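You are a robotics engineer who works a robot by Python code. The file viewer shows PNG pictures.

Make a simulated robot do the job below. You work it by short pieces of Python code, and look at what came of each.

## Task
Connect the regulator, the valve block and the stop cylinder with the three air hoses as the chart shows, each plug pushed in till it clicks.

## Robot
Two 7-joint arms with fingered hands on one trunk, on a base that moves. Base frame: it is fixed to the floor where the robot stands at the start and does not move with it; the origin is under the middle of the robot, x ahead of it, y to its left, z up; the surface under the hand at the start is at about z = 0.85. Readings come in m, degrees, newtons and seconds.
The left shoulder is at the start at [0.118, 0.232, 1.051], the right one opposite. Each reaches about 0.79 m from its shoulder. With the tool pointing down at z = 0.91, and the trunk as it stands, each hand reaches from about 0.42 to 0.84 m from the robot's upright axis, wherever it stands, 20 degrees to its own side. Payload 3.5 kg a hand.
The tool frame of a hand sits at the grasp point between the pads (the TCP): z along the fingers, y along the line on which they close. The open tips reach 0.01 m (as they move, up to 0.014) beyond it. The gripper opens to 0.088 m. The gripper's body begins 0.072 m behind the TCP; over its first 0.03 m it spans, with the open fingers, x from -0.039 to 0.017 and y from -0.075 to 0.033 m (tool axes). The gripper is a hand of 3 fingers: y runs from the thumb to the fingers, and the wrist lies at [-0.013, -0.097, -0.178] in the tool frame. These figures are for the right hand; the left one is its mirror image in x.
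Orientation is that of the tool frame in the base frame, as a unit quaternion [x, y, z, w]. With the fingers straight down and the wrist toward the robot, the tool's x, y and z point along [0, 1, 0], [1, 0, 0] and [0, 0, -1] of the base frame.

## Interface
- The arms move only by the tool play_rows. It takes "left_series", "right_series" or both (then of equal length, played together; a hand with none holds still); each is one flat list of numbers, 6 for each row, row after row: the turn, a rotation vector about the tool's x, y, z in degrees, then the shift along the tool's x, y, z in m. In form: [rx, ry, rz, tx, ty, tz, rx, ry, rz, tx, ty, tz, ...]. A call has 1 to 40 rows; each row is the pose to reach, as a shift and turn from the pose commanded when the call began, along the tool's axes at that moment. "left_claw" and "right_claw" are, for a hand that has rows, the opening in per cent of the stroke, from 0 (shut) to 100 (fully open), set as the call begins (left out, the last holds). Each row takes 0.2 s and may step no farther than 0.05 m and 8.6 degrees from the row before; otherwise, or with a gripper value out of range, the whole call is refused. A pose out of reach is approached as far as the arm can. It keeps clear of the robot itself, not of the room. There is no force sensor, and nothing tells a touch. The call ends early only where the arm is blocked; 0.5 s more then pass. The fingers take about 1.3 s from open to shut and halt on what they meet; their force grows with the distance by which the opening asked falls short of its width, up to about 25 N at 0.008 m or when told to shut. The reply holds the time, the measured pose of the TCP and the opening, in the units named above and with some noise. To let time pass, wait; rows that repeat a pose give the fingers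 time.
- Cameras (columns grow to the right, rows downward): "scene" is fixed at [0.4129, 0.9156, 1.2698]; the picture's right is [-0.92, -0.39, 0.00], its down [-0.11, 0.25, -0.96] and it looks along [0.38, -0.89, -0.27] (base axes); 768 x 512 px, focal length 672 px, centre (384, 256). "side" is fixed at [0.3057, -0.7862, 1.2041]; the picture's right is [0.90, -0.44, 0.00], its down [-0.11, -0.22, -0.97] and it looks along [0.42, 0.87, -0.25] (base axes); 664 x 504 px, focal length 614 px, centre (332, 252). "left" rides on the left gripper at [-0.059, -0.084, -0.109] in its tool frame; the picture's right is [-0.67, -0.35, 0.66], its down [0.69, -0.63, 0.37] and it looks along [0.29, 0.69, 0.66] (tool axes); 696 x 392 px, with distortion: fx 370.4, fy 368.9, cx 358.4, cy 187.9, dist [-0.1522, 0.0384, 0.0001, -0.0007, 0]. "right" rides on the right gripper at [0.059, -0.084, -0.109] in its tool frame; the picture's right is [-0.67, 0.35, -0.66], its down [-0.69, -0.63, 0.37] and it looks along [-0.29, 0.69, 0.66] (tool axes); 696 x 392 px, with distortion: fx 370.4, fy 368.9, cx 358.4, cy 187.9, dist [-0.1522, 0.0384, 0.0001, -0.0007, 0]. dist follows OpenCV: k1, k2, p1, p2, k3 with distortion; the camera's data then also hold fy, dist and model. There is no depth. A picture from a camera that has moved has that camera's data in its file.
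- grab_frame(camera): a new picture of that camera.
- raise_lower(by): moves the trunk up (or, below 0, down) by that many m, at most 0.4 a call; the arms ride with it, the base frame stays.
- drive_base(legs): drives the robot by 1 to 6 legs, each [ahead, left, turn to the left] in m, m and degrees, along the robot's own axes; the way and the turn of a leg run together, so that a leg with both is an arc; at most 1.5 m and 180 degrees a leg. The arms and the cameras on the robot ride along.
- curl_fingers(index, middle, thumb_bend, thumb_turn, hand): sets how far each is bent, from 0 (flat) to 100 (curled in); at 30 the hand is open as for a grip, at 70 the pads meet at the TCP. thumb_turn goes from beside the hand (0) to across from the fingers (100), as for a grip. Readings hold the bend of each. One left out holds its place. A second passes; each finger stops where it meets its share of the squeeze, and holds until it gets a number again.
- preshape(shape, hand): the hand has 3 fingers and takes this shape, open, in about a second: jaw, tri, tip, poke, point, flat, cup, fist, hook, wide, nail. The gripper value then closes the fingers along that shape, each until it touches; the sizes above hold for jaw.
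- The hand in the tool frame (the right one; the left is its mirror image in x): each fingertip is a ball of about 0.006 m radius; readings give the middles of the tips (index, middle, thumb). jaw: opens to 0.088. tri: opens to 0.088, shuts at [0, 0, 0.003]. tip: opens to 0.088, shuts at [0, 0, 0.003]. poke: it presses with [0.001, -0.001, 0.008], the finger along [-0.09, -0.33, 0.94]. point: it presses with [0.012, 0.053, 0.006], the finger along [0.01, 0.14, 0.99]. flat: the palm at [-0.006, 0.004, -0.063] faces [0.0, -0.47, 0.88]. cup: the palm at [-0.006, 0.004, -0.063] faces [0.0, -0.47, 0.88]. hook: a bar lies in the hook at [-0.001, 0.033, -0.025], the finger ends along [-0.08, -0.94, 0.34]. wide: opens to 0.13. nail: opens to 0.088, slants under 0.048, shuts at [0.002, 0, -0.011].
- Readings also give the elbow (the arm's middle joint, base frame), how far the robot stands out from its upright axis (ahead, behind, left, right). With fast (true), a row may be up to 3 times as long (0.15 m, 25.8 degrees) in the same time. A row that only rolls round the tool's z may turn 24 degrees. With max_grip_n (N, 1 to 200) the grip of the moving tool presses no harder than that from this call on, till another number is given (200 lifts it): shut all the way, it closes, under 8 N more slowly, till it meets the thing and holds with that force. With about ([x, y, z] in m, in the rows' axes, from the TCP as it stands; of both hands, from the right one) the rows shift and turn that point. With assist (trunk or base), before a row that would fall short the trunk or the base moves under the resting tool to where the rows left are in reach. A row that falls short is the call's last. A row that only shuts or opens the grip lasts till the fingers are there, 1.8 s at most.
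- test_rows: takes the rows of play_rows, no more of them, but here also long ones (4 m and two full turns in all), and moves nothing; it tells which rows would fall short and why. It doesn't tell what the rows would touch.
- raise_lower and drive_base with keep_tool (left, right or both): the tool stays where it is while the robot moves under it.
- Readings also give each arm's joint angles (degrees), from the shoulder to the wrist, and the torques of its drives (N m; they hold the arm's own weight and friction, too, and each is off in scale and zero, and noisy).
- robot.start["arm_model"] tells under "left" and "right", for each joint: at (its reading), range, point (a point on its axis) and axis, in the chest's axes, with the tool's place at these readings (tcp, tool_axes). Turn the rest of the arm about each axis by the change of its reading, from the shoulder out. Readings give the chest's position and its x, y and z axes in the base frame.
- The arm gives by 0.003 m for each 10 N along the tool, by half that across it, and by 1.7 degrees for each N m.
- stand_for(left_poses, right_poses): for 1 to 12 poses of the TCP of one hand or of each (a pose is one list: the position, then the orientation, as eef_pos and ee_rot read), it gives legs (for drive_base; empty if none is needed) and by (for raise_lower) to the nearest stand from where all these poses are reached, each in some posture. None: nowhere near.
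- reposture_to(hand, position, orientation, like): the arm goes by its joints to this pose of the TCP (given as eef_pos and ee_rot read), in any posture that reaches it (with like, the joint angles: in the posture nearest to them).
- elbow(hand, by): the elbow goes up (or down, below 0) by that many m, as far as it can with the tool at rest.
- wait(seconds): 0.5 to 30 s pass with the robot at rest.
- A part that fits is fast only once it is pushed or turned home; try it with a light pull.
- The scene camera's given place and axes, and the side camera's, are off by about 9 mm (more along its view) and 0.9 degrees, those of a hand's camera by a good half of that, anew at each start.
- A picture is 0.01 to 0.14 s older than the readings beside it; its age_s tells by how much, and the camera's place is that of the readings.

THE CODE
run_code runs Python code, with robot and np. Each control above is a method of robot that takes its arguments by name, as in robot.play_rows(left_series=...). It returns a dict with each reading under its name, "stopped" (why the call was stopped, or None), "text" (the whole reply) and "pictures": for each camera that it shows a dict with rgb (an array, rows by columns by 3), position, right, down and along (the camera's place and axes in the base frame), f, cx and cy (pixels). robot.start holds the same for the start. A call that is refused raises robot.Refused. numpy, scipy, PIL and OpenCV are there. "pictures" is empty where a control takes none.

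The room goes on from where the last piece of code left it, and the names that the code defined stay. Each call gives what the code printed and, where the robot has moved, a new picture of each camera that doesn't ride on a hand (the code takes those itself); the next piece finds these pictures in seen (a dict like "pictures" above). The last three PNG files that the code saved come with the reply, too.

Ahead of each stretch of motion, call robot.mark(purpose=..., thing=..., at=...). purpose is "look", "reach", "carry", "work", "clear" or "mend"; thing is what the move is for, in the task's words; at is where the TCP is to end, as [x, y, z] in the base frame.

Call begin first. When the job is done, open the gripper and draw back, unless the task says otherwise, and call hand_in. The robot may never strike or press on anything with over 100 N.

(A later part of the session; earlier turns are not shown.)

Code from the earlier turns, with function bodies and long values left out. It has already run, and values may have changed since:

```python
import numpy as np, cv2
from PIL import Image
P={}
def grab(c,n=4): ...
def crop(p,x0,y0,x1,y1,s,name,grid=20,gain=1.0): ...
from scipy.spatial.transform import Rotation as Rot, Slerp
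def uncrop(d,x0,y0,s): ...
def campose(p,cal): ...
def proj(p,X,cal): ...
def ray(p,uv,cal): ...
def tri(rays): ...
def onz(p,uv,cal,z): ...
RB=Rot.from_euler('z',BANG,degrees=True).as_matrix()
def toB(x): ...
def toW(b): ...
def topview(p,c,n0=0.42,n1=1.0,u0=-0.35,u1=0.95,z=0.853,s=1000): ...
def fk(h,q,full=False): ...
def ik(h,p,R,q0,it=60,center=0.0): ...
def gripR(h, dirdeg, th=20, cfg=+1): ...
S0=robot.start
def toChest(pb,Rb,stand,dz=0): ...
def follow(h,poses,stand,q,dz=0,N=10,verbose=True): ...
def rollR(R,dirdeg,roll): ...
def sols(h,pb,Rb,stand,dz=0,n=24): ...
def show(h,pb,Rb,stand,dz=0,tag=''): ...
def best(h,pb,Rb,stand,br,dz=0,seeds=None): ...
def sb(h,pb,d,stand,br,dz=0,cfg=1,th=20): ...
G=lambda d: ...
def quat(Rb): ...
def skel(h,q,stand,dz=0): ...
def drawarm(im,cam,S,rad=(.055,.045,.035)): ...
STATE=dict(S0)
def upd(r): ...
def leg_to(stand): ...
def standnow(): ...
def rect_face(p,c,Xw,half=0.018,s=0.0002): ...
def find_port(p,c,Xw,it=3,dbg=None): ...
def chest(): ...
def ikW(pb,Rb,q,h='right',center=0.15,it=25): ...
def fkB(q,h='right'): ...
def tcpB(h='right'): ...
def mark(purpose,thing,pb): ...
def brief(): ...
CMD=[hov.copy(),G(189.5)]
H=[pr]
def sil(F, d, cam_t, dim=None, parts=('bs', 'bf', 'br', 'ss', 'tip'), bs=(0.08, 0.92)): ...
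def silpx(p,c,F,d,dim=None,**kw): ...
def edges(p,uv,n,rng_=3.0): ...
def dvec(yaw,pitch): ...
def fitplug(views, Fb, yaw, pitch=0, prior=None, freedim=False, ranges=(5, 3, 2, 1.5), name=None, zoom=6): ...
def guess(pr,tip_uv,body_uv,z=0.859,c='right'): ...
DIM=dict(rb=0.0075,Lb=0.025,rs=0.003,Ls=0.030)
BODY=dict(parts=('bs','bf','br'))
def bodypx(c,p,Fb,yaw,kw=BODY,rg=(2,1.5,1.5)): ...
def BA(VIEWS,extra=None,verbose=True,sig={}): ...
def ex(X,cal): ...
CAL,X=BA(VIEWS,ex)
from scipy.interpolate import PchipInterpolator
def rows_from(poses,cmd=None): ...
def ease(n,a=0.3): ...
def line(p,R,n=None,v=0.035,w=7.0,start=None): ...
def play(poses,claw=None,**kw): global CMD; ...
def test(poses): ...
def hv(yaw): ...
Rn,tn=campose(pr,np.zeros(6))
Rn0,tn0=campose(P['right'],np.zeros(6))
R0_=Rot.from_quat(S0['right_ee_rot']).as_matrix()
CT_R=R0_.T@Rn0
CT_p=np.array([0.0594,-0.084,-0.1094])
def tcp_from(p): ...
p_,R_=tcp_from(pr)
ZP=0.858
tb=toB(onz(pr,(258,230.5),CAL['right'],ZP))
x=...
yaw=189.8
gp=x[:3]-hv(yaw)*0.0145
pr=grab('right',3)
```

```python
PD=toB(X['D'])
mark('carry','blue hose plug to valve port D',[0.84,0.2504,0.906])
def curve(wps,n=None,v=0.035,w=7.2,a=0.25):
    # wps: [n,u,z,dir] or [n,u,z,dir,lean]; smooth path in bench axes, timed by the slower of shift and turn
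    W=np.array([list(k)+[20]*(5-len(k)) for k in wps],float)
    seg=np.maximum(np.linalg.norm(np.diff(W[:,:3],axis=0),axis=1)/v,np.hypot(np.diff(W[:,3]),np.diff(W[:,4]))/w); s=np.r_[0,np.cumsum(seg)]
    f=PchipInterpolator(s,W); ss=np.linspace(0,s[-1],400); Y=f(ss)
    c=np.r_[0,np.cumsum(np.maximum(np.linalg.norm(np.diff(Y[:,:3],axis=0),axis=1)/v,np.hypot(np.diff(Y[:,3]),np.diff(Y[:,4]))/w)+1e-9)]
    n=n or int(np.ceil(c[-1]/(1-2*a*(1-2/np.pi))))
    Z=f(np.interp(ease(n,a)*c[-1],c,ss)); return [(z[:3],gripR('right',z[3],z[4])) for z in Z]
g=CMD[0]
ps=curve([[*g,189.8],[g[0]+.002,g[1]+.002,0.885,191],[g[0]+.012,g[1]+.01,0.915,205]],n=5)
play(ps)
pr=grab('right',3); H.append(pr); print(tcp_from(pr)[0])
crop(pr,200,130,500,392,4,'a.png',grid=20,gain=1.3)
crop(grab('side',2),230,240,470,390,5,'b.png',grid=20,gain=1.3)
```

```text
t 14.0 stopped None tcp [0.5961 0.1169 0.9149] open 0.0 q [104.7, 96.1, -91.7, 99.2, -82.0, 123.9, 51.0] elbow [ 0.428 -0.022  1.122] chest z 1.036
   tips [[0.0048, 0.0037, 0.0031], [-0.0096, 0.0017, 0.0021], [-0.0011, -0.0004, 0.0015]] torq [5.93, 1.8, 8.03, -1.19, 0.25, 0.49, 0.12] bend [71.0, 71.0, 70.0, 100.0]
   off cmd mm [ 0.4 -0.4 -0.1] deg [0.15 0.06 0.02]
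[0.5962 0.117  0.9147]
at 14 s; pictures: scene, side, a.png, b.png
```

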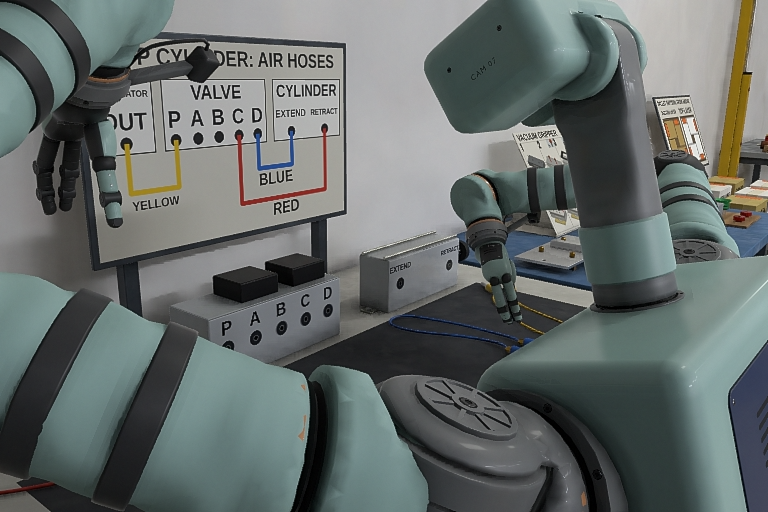

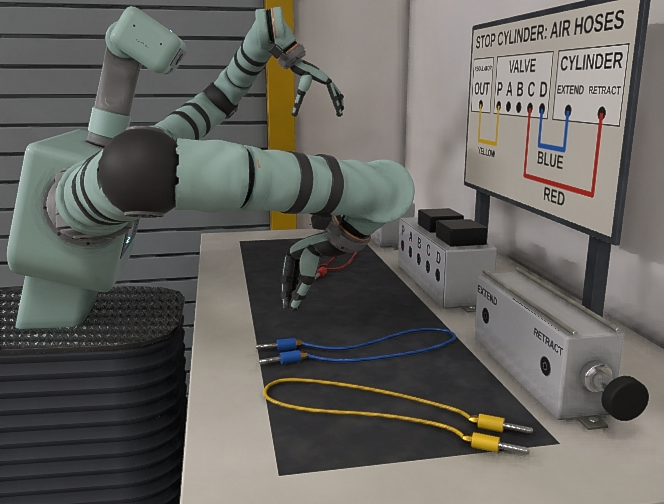

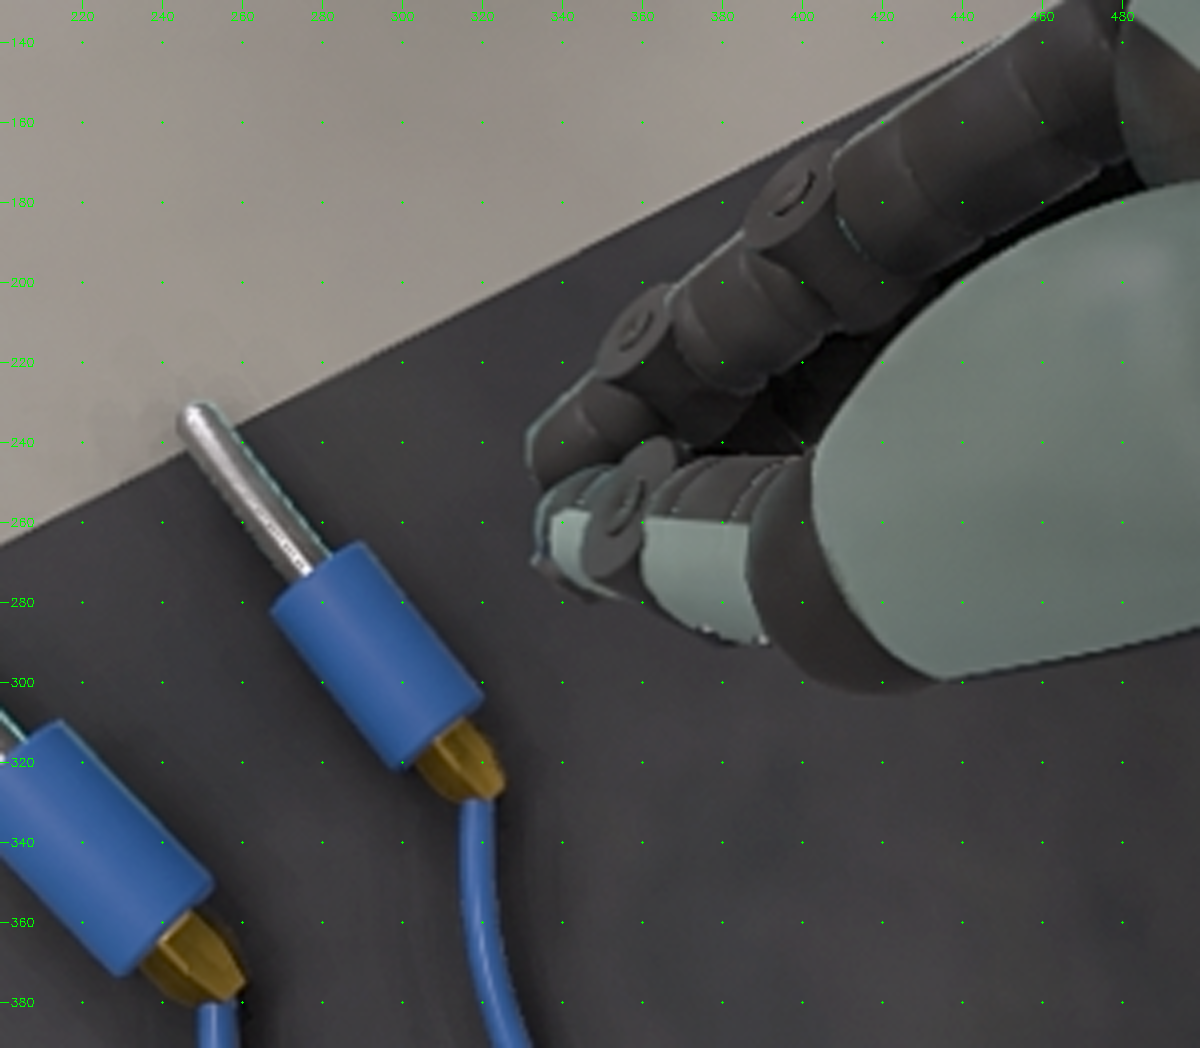

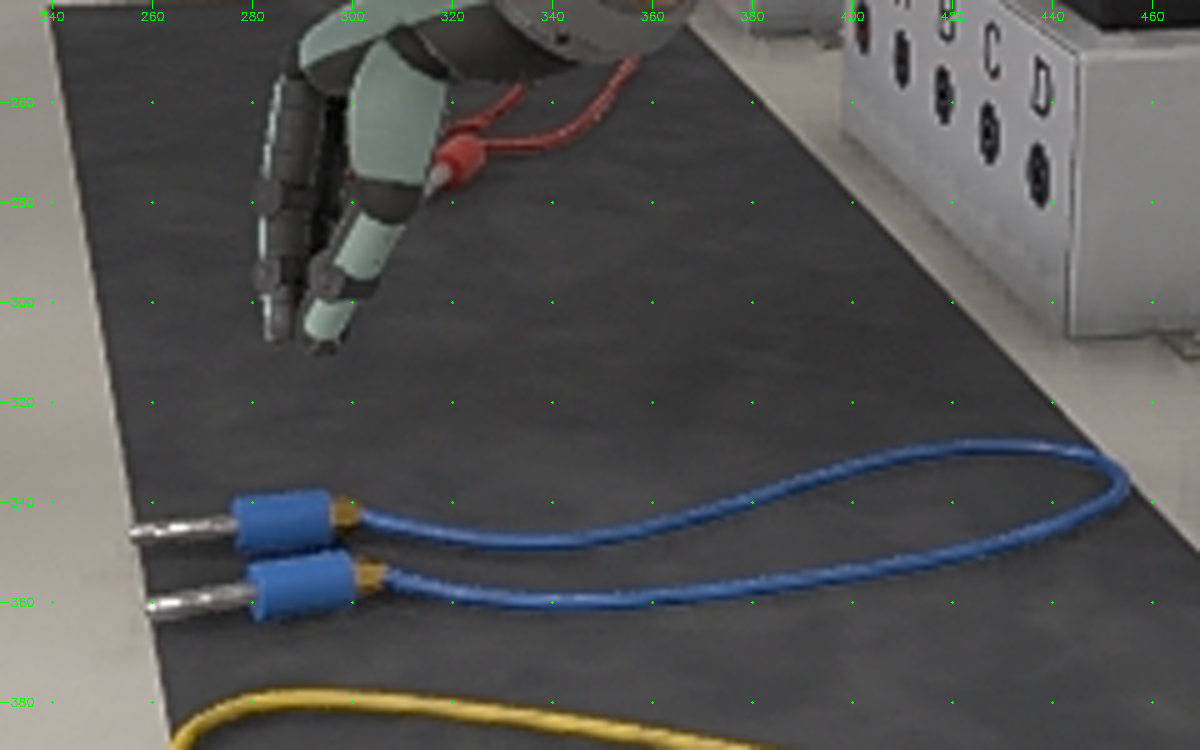

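```python
def fitmulti(views,Fb,yaw,name):
    return fitplug(views,Fb,yaw,prior=lambda x:[x[4]/1e-2],freedim=True,name=name,ranges=(5,3,2,1.5))
x=fitmulti([('right',H[0],dict(parts=('bf','bs'),bs=(.05,.6))),('right',H[1],BODY),('right',H[2],BODY)],[.576,.0663,.858],-169.8,'a.png'); print('b2',x[:3],np.degrees(x[3:5]),x[5:7]*1e3)
for i in (1,2):
    xx=fitplug([('right',H[i],BODY)],x[:3],-169.8,prior=lambda x:[x[4]/1e-2]); print(i,'fixed dims',xx[:3],np.degrees(xx[3:5]))
F,yw=guess(H[3],(247,233),(294,293),z=.858)
xx=fitplug([('right',H[3],BODY)],F,yw,prior=lambda x:[x[4]/1e-2],name='b.png'); print('b1 now',xx[:3],np.degrees(xx[3:5]))
# fingertips in the side and scene pictures
p_,R_=tcp_from(H[3]); tips=toW(p_+np.array(STATE['right_fingertips'])@R_.T)
T=[]
for c in('side','scene'):
    p=grab(c,4); uv=proj(p,tips,CAL[c]); m=uv.mean(0).astype(int); a=crop(p,m[0]-25,m[1]-30,m[0]+25,m[1]+20,12,None,gain=1.6,grid=10)
    for t,k in zip(tips,uv): cv2.circle(a,(int((k[0]-m[0]+25.5)*12),int((k[1]-m[1]+30.5)*12)),int(12*p['f']*.006/np.linalg.norm(t-p['position'])),(255,0,0),1)
    T.append(a)
p=H[3]; uv=proj(p,tips,CAL['right']); m=uv.mean(0).astype(int); a=crop(p,m[0]-50,m[1]-50,m[0]+50,m[1]+50,6,None,gain=1.6,grid=10)
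for t,k in zip(tips,uv): cv2.circle(a,(int((k[0]-m[0]+50.5)*6),int((k[1]-m[1]+50.5)*6)),int(6*p['f']*.006/np.linalg.norm(t-p['position'])),(255,0,0),1)
T.append(a)
Image.fromarray(np.hstack(T)).save('c.png')
```

```text
b2 [0.5749 0.0652 0.8624] [-170.2851    0.0581] [ 7.2336 24.6316]
1 fixed dims [0.5763 0.0656 0.86  ] [-169.4302    0.9858]
2 fixed dims [0.5746 0.0663 0.8596] [-169.4156    1.442 ]
b1 now [0.5752 0.1102 0.8606] [-178.5073   -0.2269]
at 14 s; pictures: a.png, b.png, c.png
```

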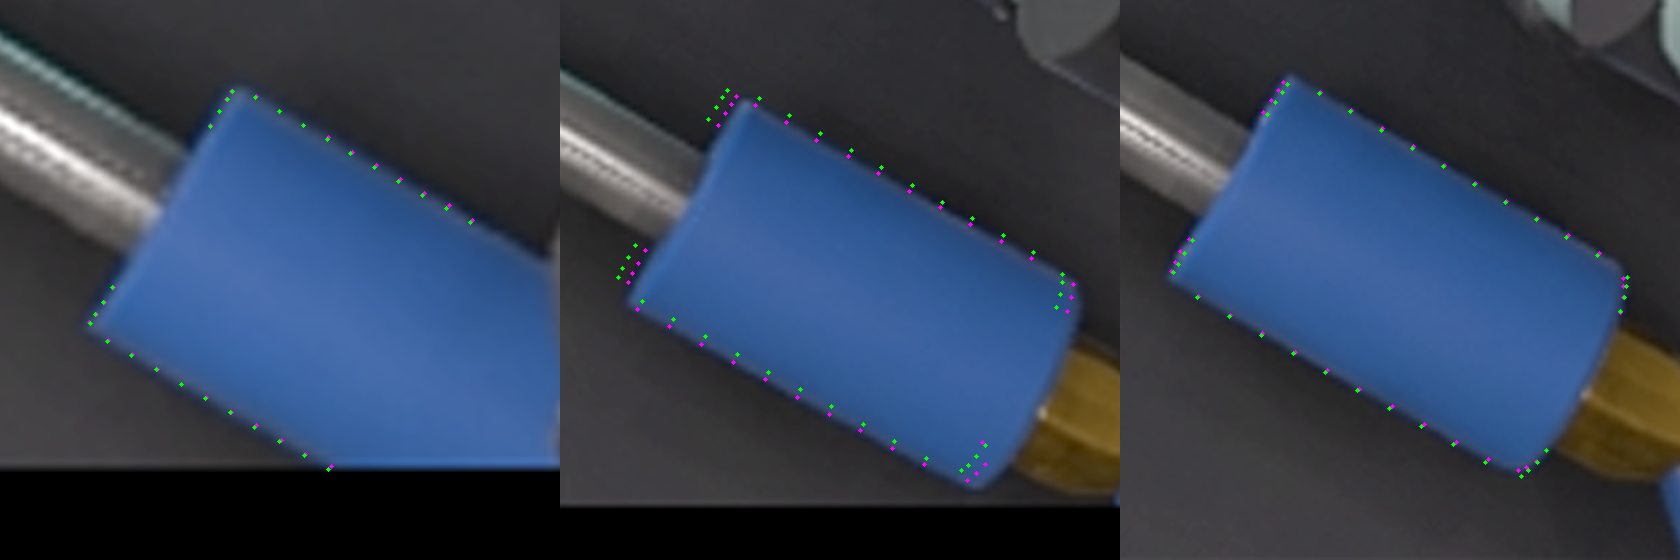

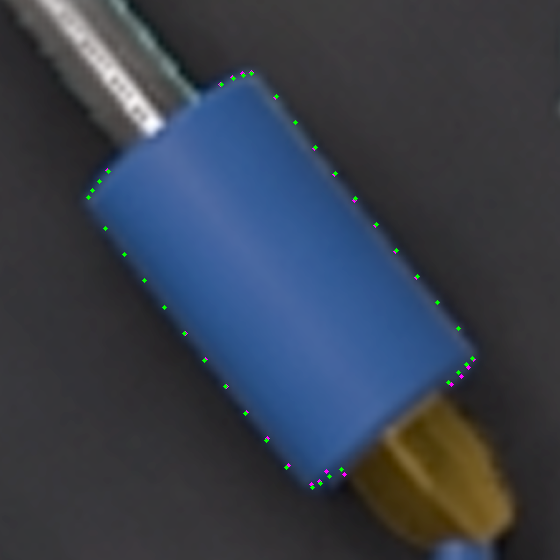

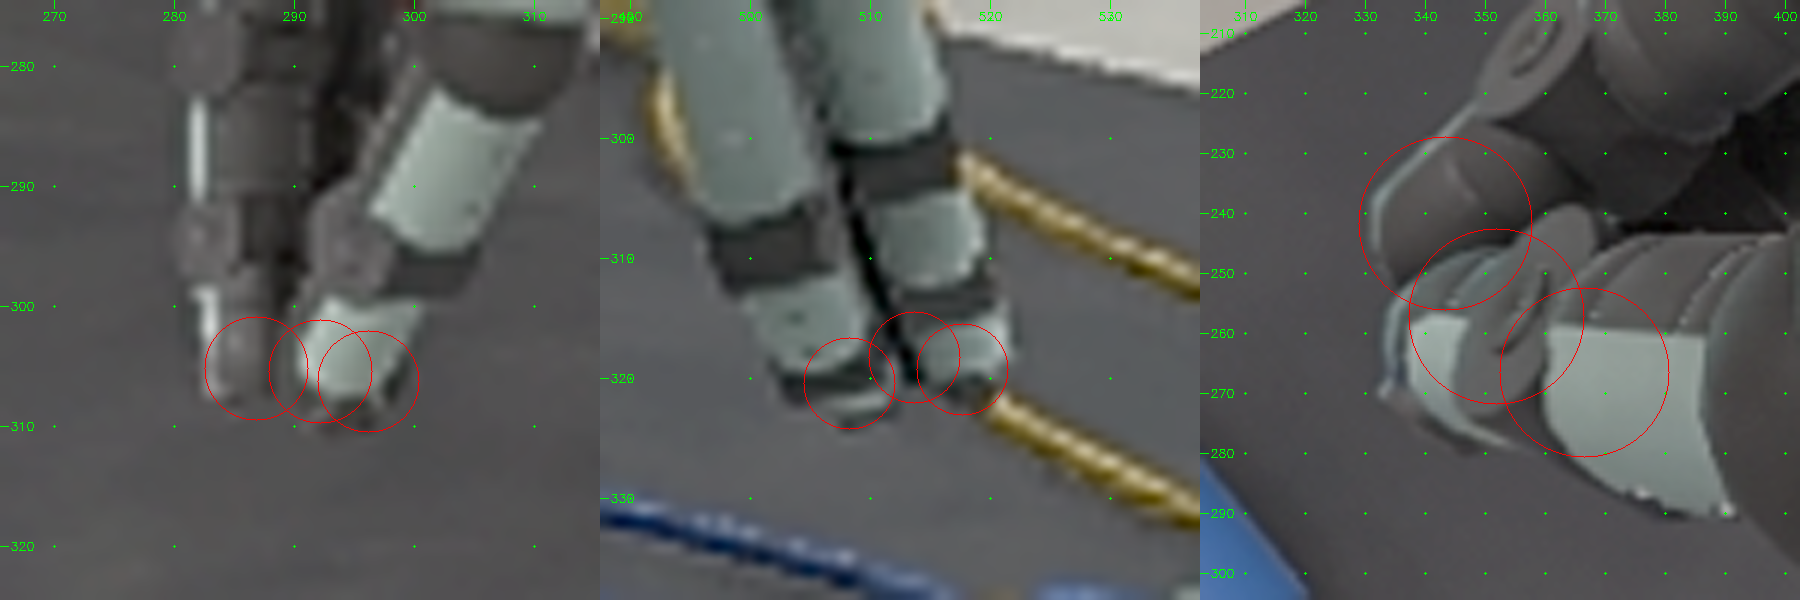

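```python
p2=H[2]; p_,R_=tcp_from(p2); tips2=np.array([[0.0036,0.0097,0.0022],[-0.0094,0.0116,0.0026],[0.0004,-0.0107,0.0023]])
for calname,cal in(('BA',CAL['right']),('nominal',np.zeros(6))):
    for nm,uv in(('tip',(259.2,206.3)),('front',(314.3,240.7))):
        t,d=ray(p2,uv,cal); t=R_.T@(toB(t)-p_); d=R_.T@toB(d); q_=t+d*(0-t[1])/d[1]; print(calname,nm,'on y=0: tool',q_*1e3,'bench',p_+R_@q_)
print('tips bench',p_+tips2@R_.T)
tips=toW(p_+tips2@R_.T); uv=proj(p2,tips,CAL['right']); m=np.array([330,245]); a=crop(p2,m[0]-80,m[1]-60,m[0]+80,m[1]+60,7,None,gain=1.6,grid=10)
for t,k in zip(tips,uv): cv2.circle(a,(int((k[0]-m[0]+80.5)*7),int((k[1]-m[1]+60.5)*7)),int(7*p2['f']*.006/np.linalg.norm(t-p2['position'])),(255,0,0),1)
Image.fromarray(a).save('a.png')
```

```text
BA tip on y=0: tool [38.3285  0.     19.9282] bench [0.5409 0.1    0.8574]
BA front on y=0: tool [12.9436  0.     11.2575] bench [0.5673 0.1046 0.8568]
nominal tip on y=0: tool [38.9821  0.     16.6275] bench [0.5414 0.1001 0.8607]
nominal front on y=0: tool [14.1213  0.      8.4048] bench [0.5672 0.1046 0.8599]
tips bench [[0.5774 0.1162 0.8621]
 [0.5889 0.1201 0.8573]
 [0.5838 0.0966 0.8609]]
at 14 s; pictures: a.png
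```

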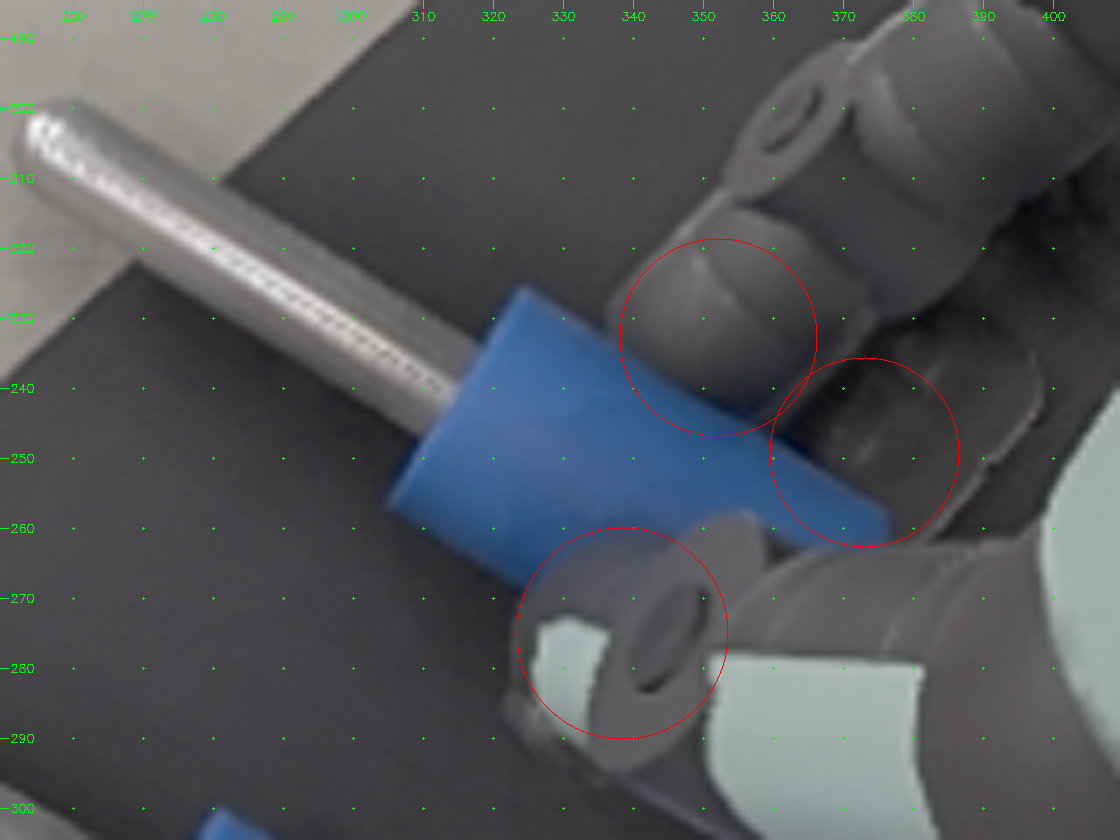

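```python
pr=grab('right',3); print(np.abs(pr['rgb'].astype(int)-H[3]['rgb']).mean(),tcp_from(pr)[0]); H[3]=pr
ZP=0.8575; DIM.update(rb=0.0076,Lb=0.0255)
def lying(pr,tip_uv,body_uv,kw=BODY,name=None):
    F,yw=guess(pr,tip_uv,body_uv,z=ZP)
    x=fitplug([('right',pr,kw)],F,yw,prior=lambda x:[(x[2]-ZP)/1e-5,x[4]/1e-4],name=name,freedim=True); print('front',x[:3],'yaw',np.degrees(x[3]).round(1),'by tip',round(yw,1),'dims',x[5:7]*1e3)
    return x[:3],np.degrees(x[3])%360
F,yaw=lying(pr,(247,233),(294,293),name='a.png')
TH=10; ZG=0.8598
gp=F-hv(yaw)*0.013; gp[2]=ZG
mark('mend','blue hose plug',gp)
c0=CMD[0]
ps=curve([[*c0,205,20],[gp[0]+.001,gp[1]+.001,0.885,yaw+2,TH+1],[*gp,yaw,TH]],n=9,a=.35)
play(ps,claw=36)
pr=grab('right',3); H.append(pr); print(tcp_from(pr)[0])
def ovtips(pr,name,m=(330,245),hw=(100,70),s=6):
    p_,R_=tcp_from(pr); tips=toW(p_+np.array(STATE['right_fingertips'])@R_.T); uv=proj(pr,tips,CAL['right'])
    a=crop(pr,m[0]-hw[0],m[1]-hw[1],m[0]+hw[0],m[1]+hw[1],s,None,gain=1.5,grid=10)
    for t,k in zip(tips,uv): cv2.circle(a,(int((k[0]-m[0]+hw[0]+.5)*s),int((k[1]-m[1]+hw[1]+.5)*s)),int(s*pr['f']*.006/np.linalg.norm(t-pr['position'])),(255,0,0),1)
    print('tips bench',toB(tips)); Image.fromarray(a).save(name)
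ovtips(pr,'b.png')
```

```text
2.0318828680897645 [0.5962 0.117  0.9147]
front [0.5744 0.1115 0.8575] yaw -178.1 by tip -177.4 dims [ 7.5697 25.8017]
t 16.1 stopped None tcp [0.5875 0.113  0.862 ] open 0.0305 q [95.1, 108.4, -92.0, 109.2, -64.1, 88.1, 71.4] elbow [ 0.361 -0.037  1.122] chest z 1.0361
   tips [[0.0044, 0.0216, 0.0032], [-0.0094, 0.0212, 0.003], [0.0004, -0.0224, 0.0031]] torq [3.21, 2.73, 7.17, -1.01, 0.12, -0.1, 0.01] bend [56.0, 56.0, 57.0, 100.0]
   off cmd mm [0.1 1.  2.2] deg [-0.16  0.15  0.25]
[0.5882 0.1138 0.8608]
tips bench [[0.5826 0.1352 0.8583]
 [0.5962 0.1352 0.8561]
 [0.5881 0.0913 0.8579]]
at 16 s; pictures: scene, side, a.png, b.png
```

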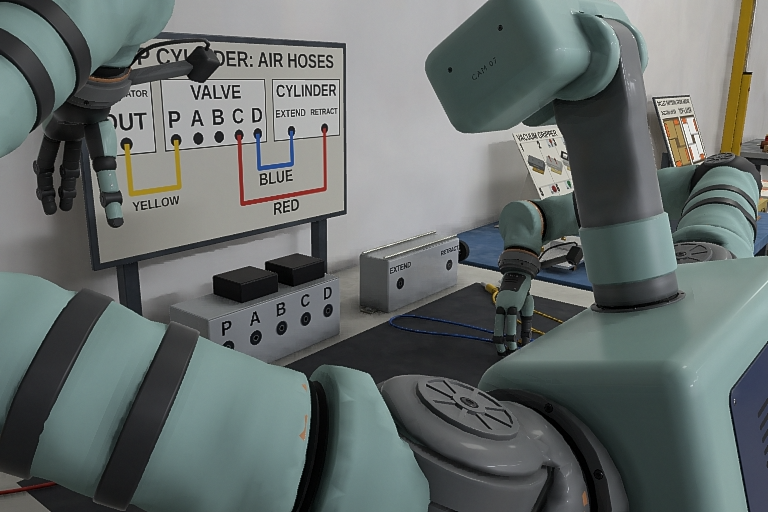

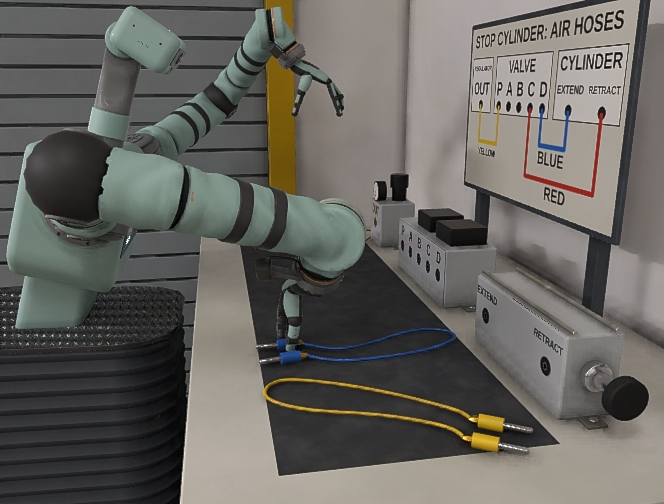

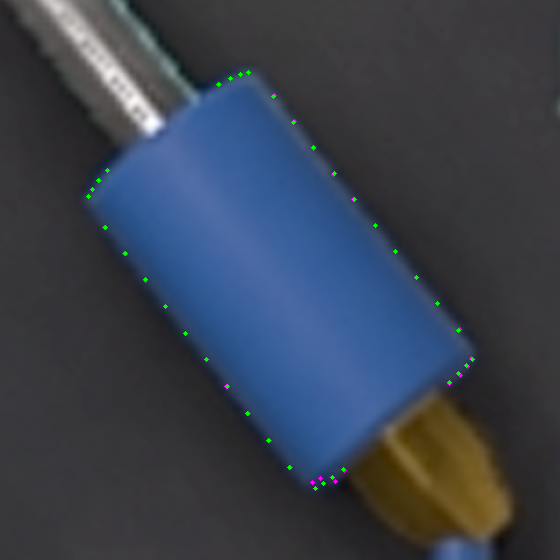

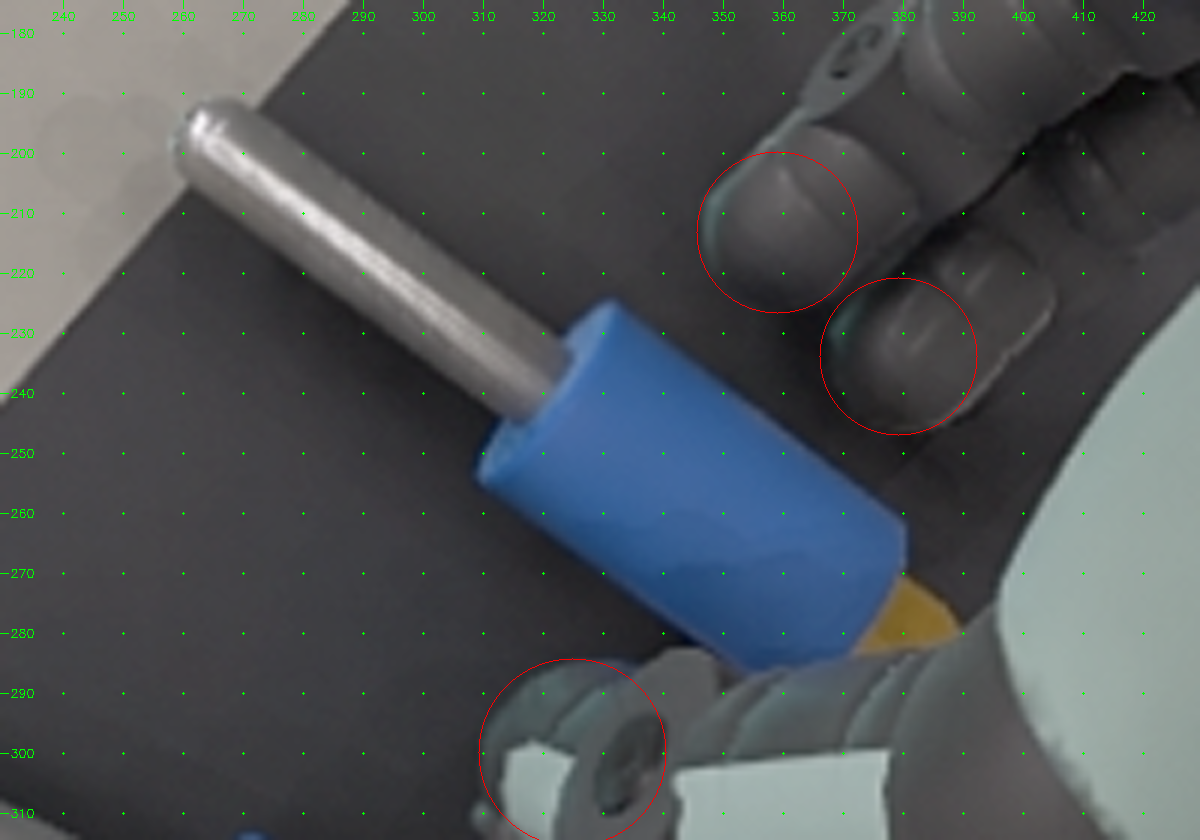

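```python
pr=grab('right',2); print(tcp_from(pr)[0])
play([(CMD[0],CMD[1])],claw=0)
pr=grab('right',3); H.append(pr); print(tcp_from(pr)[0]); ovtips(pr,'b.png')
```

```text
[0.5882 0.1138 0.8608]
t 17.4 stopped None tcp [0.5876 0.113  0.862 ] open 0.0094 q [95.1, 108.4, -92.0, 109.1, -64.2, 88.1, 71.3] elbow [ 0.361 -0.039  1.121] chest z 1.036
   tips [[0.0053, 0.0098, 0.003], [-0.0096, 0.011, 0.0032], [-0.0002, -0.0119, 0.0036]] torq [3.34, 2.66, 7.13, -1.09, 0.16, 0.13, 0.07] bend [66.0, 65.0, 66.0, 100.0]
   off cmd mm [0.2 1.  2.2] deg [-0.16  0.15  0.25]
[0.5884 0.1137 0.8607]
tips bench [[0.5823 0.1233 0.8587]
 [0.5969 0.125  0.8559]
 [0.5884 0.1018 0.8572]]
at 17 s; pictures: scene, side, b.png
```

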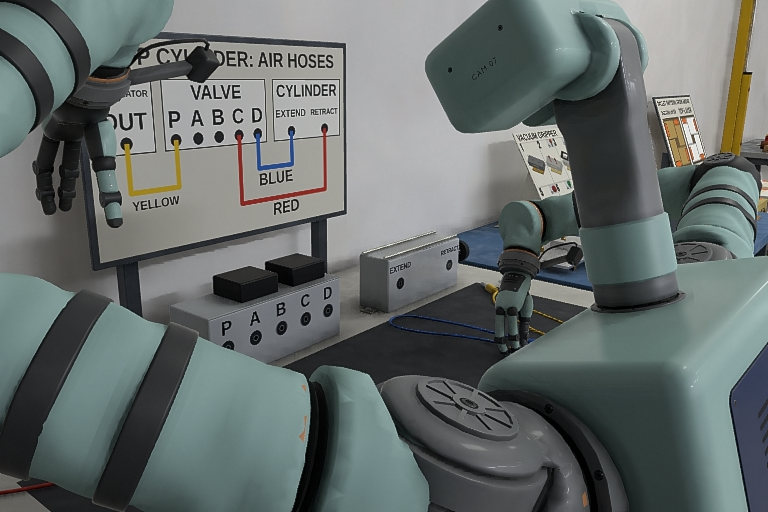

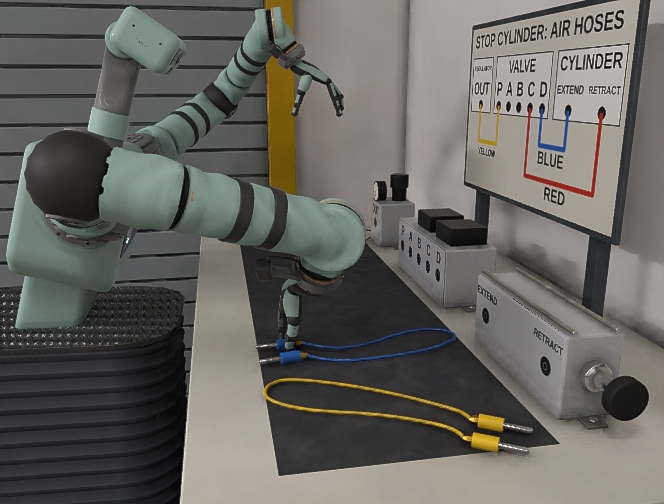

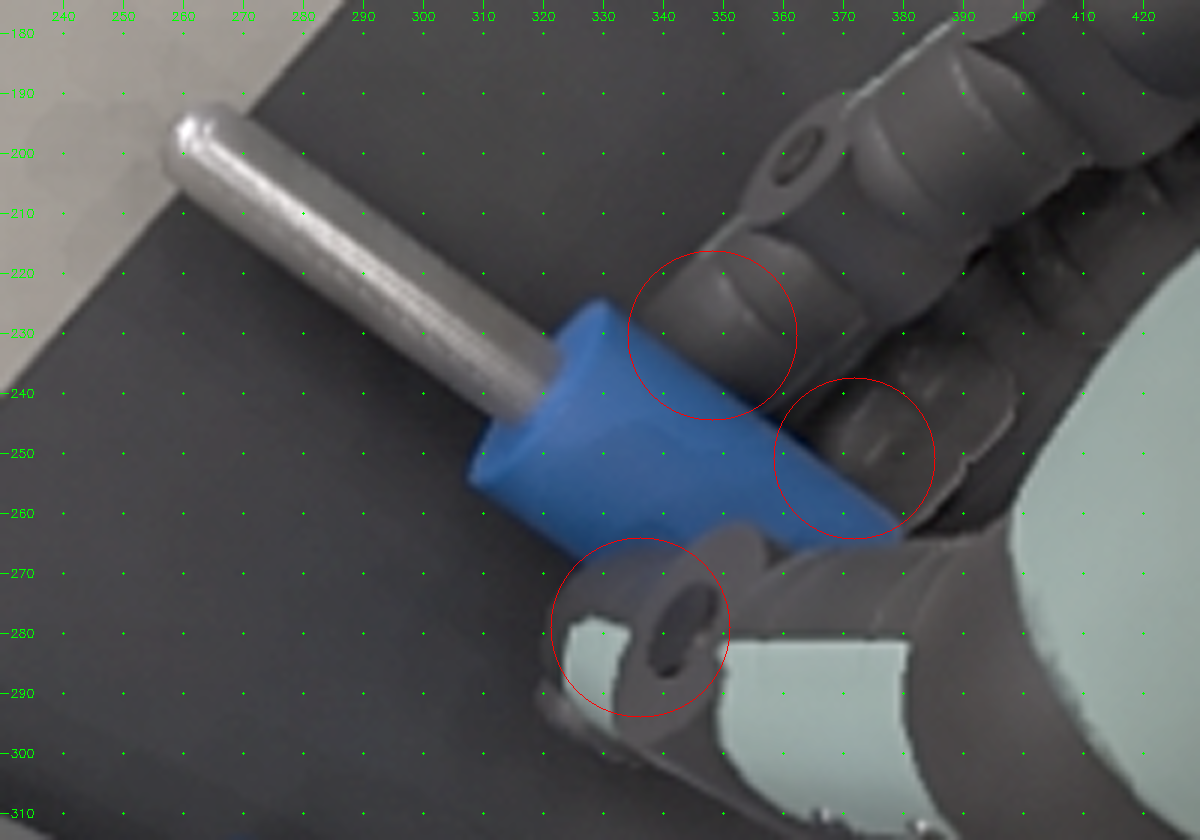

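```python
mark('carry','blue hose plug to valve port D',[0.84,0.2504,0.904])
g=CMD[0].copy()
play(line(g+[0,0,0.025],CMD[1],n=4))
pr=grab('right',3); H.append(pr); print(tcp_from(pr)[0]); ovtips(pr,'b.png')
crop(grab('side',2),230,280,350,390,8,'c.png',grid=20,gain=1.3)
```

```text
t 18.6 stopped None tcp [0.5878 0.1114 0.8861] open 0.0079 q [96.8, 109.8, -89.5, 109.0, -65.4, 92.9, 71.7] elbow [ 0.353 -0.04   1.125] chest z 1.036
   tips [[0.0036, 0.0102, 0.0029], [-0.0096, 0.011, 0.0032], [0.0001, -0.0093, 0.0011]] torq [3.85, 3.01, 8.19, -1.23, 0.35, 0.33, 0.03] bend [66.0, 66.0, 66.0, 100.0]
   off cmd mm [ 0.5 -0.6  1.3] deg [-0.27  0.13  0.26]
[0.5869 0.1127 0.8857]
tips bench [[0.5824 0.1227 0.8834]
 [0.5953 0.124  0.8808]
 [0.5869 0.1034 0.8847]]
at 19 s; pictures: scene, side, b.png, c.png
```

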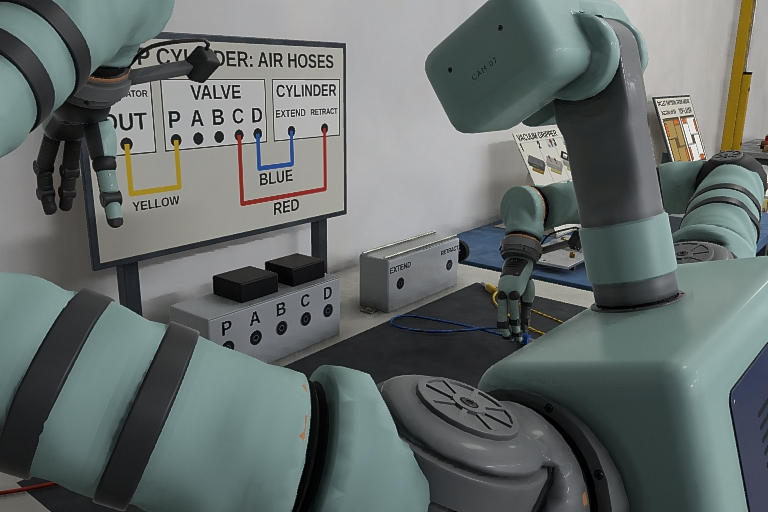

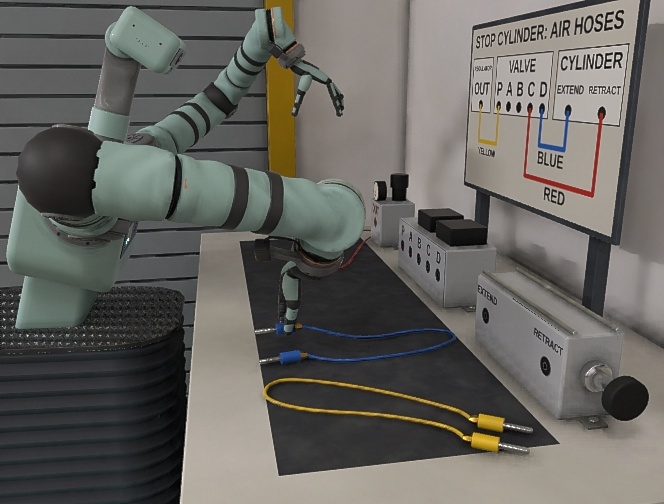

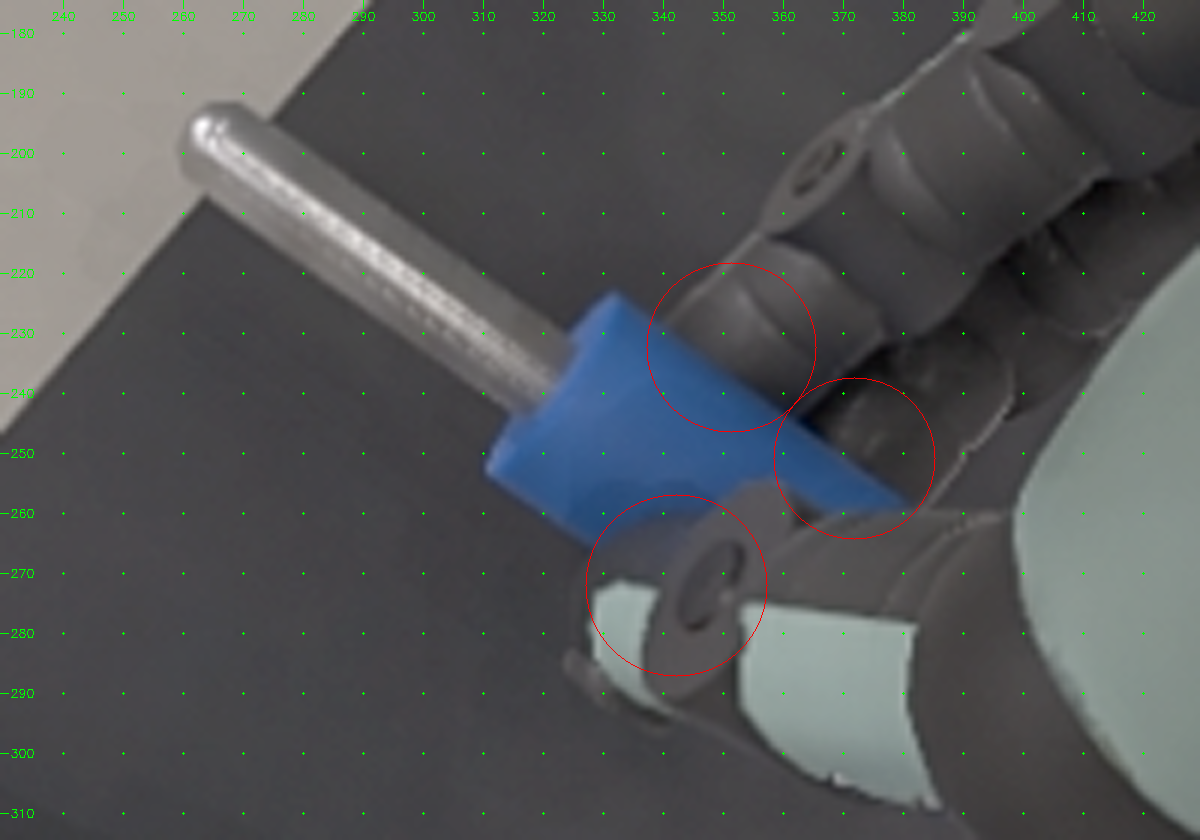

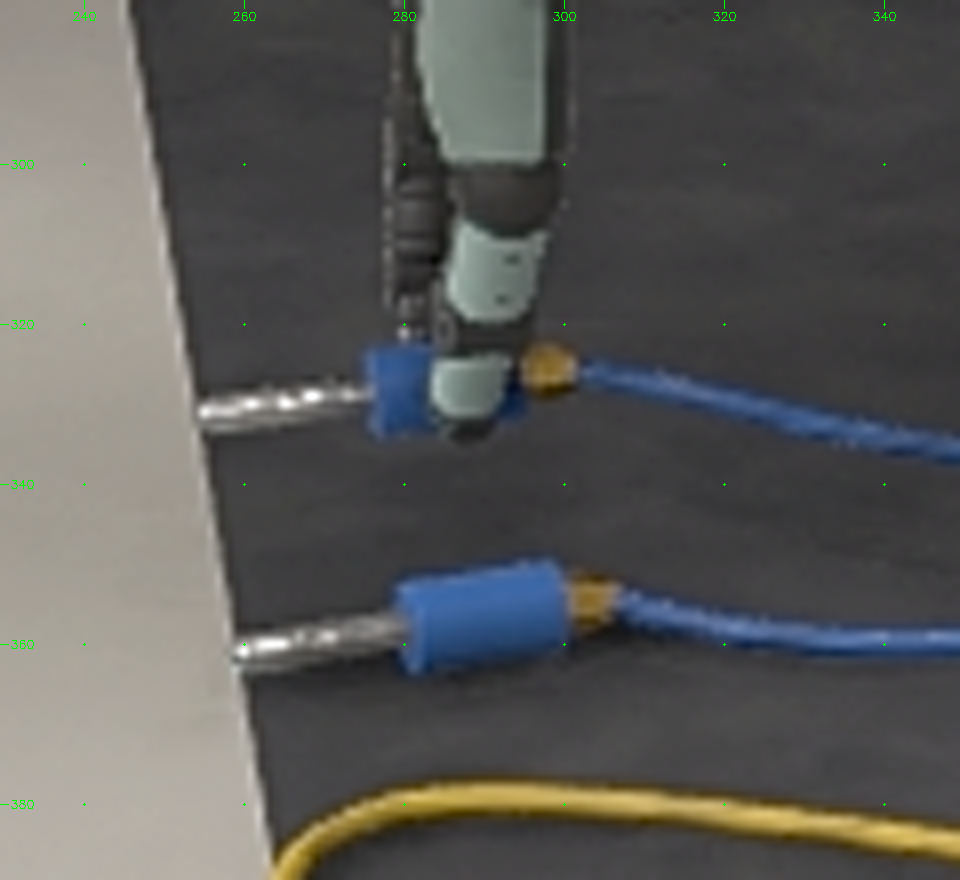

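```python
def inhand_simple(pr,tipuv,frontuv,y0=0.0):
    p_,R_=tcp_from(pr); out=[]
    for uv in(tipuv,frontuv):
        t,d=ray(pr,uv,CAL['right']); t=R_.T@(toB(t)-p_); d=R_.T@toB(d); out.append(t+d*(y0-t[1])/d[1])
    return out
print(np.array(inhand_simple(H[-2],(264,198.5),(318.5,238.5)))*1e3); print(np.array(inhand_simple(H[-1],(266.5,198),(320.5,237.5),.0005))*1e3)
r=upd(robot.wait(seconds=1.0)); brief()
pr=grab('right',3); H.append(pr); print(tcp_from(pr)[0]); ovtips(pr,'b.png')
```

```text
[[39.8199  0.     13.5162]
 [13.0562  0.      8.1434]]
[[39.2777  0.5    12.7984]
 [12.8207  0.5     7.3892]]
t 19.6 stopped None tcp [0.5878 0.1114 0.886 ] open 0.0079 q [96.8, 109.8, -89.5, 109.0, -65.4, 92.9, 71.7] elbow [ 0.353 -0.04   1.125] chest z 1.036
   tips [[0.0036, 0.0102, 0.0029], [-0.0096, 0.011, 0.0032], [0.0001, -0.0093, 0.0011]] torq [3.85, 2.96, 7.84, -0.9, 0.31, 0.3, 0.06] bend [66.0, 66.0, 66.0, 100.0]
[0.5869 0.1127 0.8855]
tips bench [[0.5825 0.1227 0.8832]
 [0.5954 0.124  0.8806]
 [0.587  0.1034 0.8845]]
at 20 s; pictures: scene, side, b.png
```

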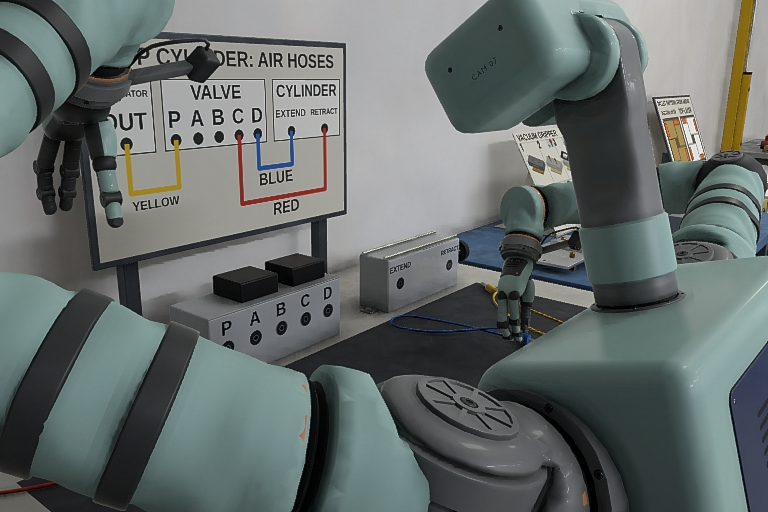

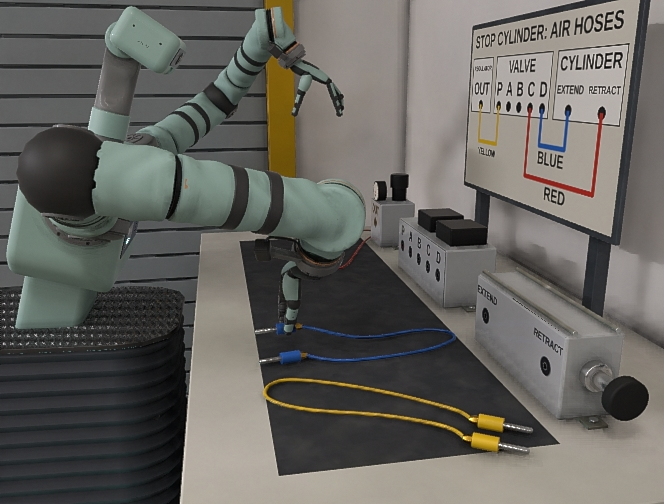

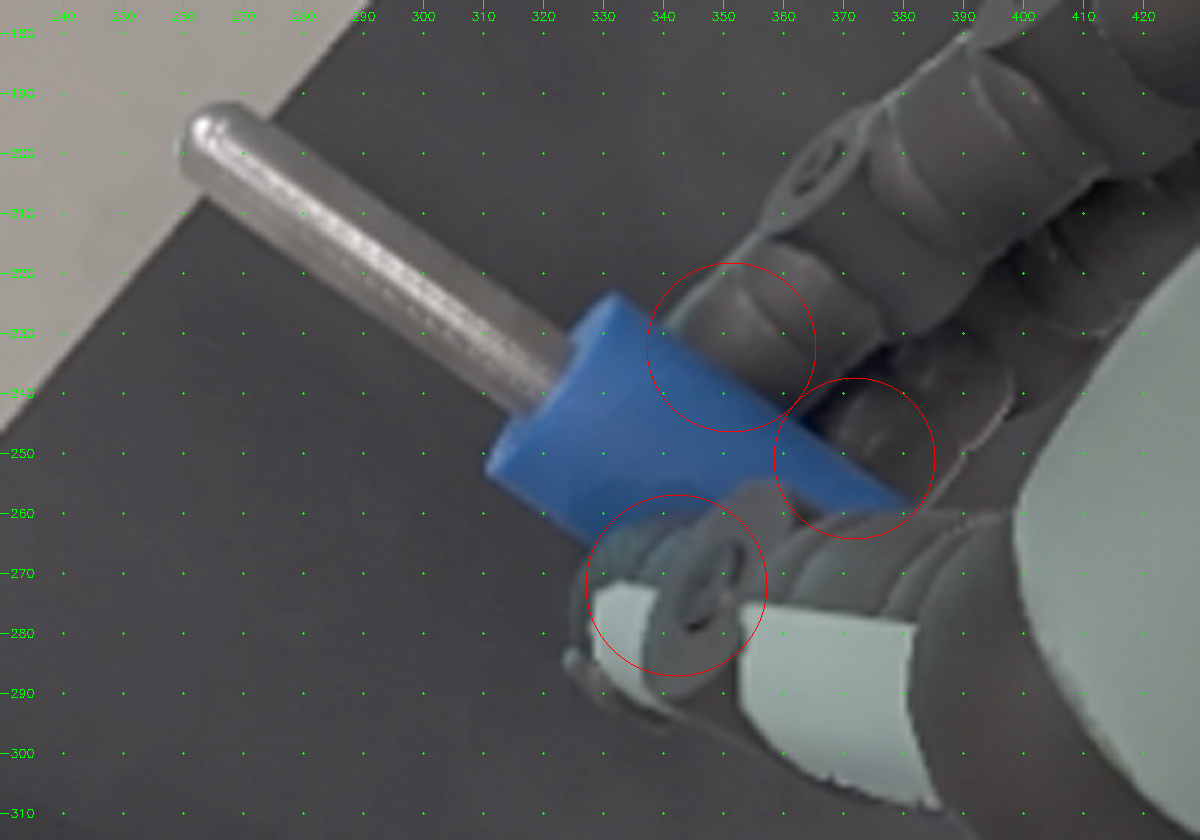

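```python
g=CMD[0]
psD=curve([[*g,yaw,TH],[0.605,0.15,0.92,215,TH],[0.66,0.22,0.93,280,TH],[0.72,0.247,0.917,335,TH],[0.768,0.2504,0.9058,360,TH]])
print(len(psD)); test(psD)
q=np.array(STATE['right_joint angles'])
for p,R in psD[::3]+psD[-1:]:
    q,e,m=ikW(p,R,q,it=12,center=0.05); print(p.round(3),q.round(0),round(e,4),round(m))
```

```text
31
every row is in reach
right fingertips at the last pose, as now bent (base frame): [[0.809, 0.025, 0.904], [0.796, 0.028, 0.901], [0.81, 0.046, 0.904]]
[0.588 0.113 0.886] [ 96. 109. -89. 108. -65.  93.  71.] 0.0 36
[0.592 0.125 0.9  ] [ 98. 105. -87. 107. -70. 101.  65.] 0.0 37
[0.603 0.146 0.918] [102.  96. -85. 104. -78. 116.  51.] 0.0 40
[0.617 0.17  0.924] [106.  86. -86. 102. -89. 129.  33.] 0.0 35
[0.635 0.195 0.928] [112.  77. -91.  99. -99. 139.  13.] 0.0 25
[0.655 0.216 0.93 ] [ 120.   68.  -99.   97. -107.  144.   -8.] 0.0 20
[0.675 0.23  0.928] [ 127.   61. -106.   97. -112.  143.  -25.] 0.0 21
[0.696 0.241 0.923] [ 130.   57. -110.   99. -117.  137.  -38.] 0.0 27
[0.724 0.247 0.916] [ 132.   56. -112.  102. -122.  129.  -50.] 0.0 35
[0.755 0.25  0.909] [ 131.   56. -113.  102. -127.  120.  -59.] 0.0 34
[0.768 0.25  0.906] [ 130.   56. -113.  101. -128.  116.  -62.] 0.0 34
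[0.768 0.25  0.906] [ 130.   56. -113.  101. -128.  116.  -62.] 0.0 34
at 20 s; pictures: scene, side
```

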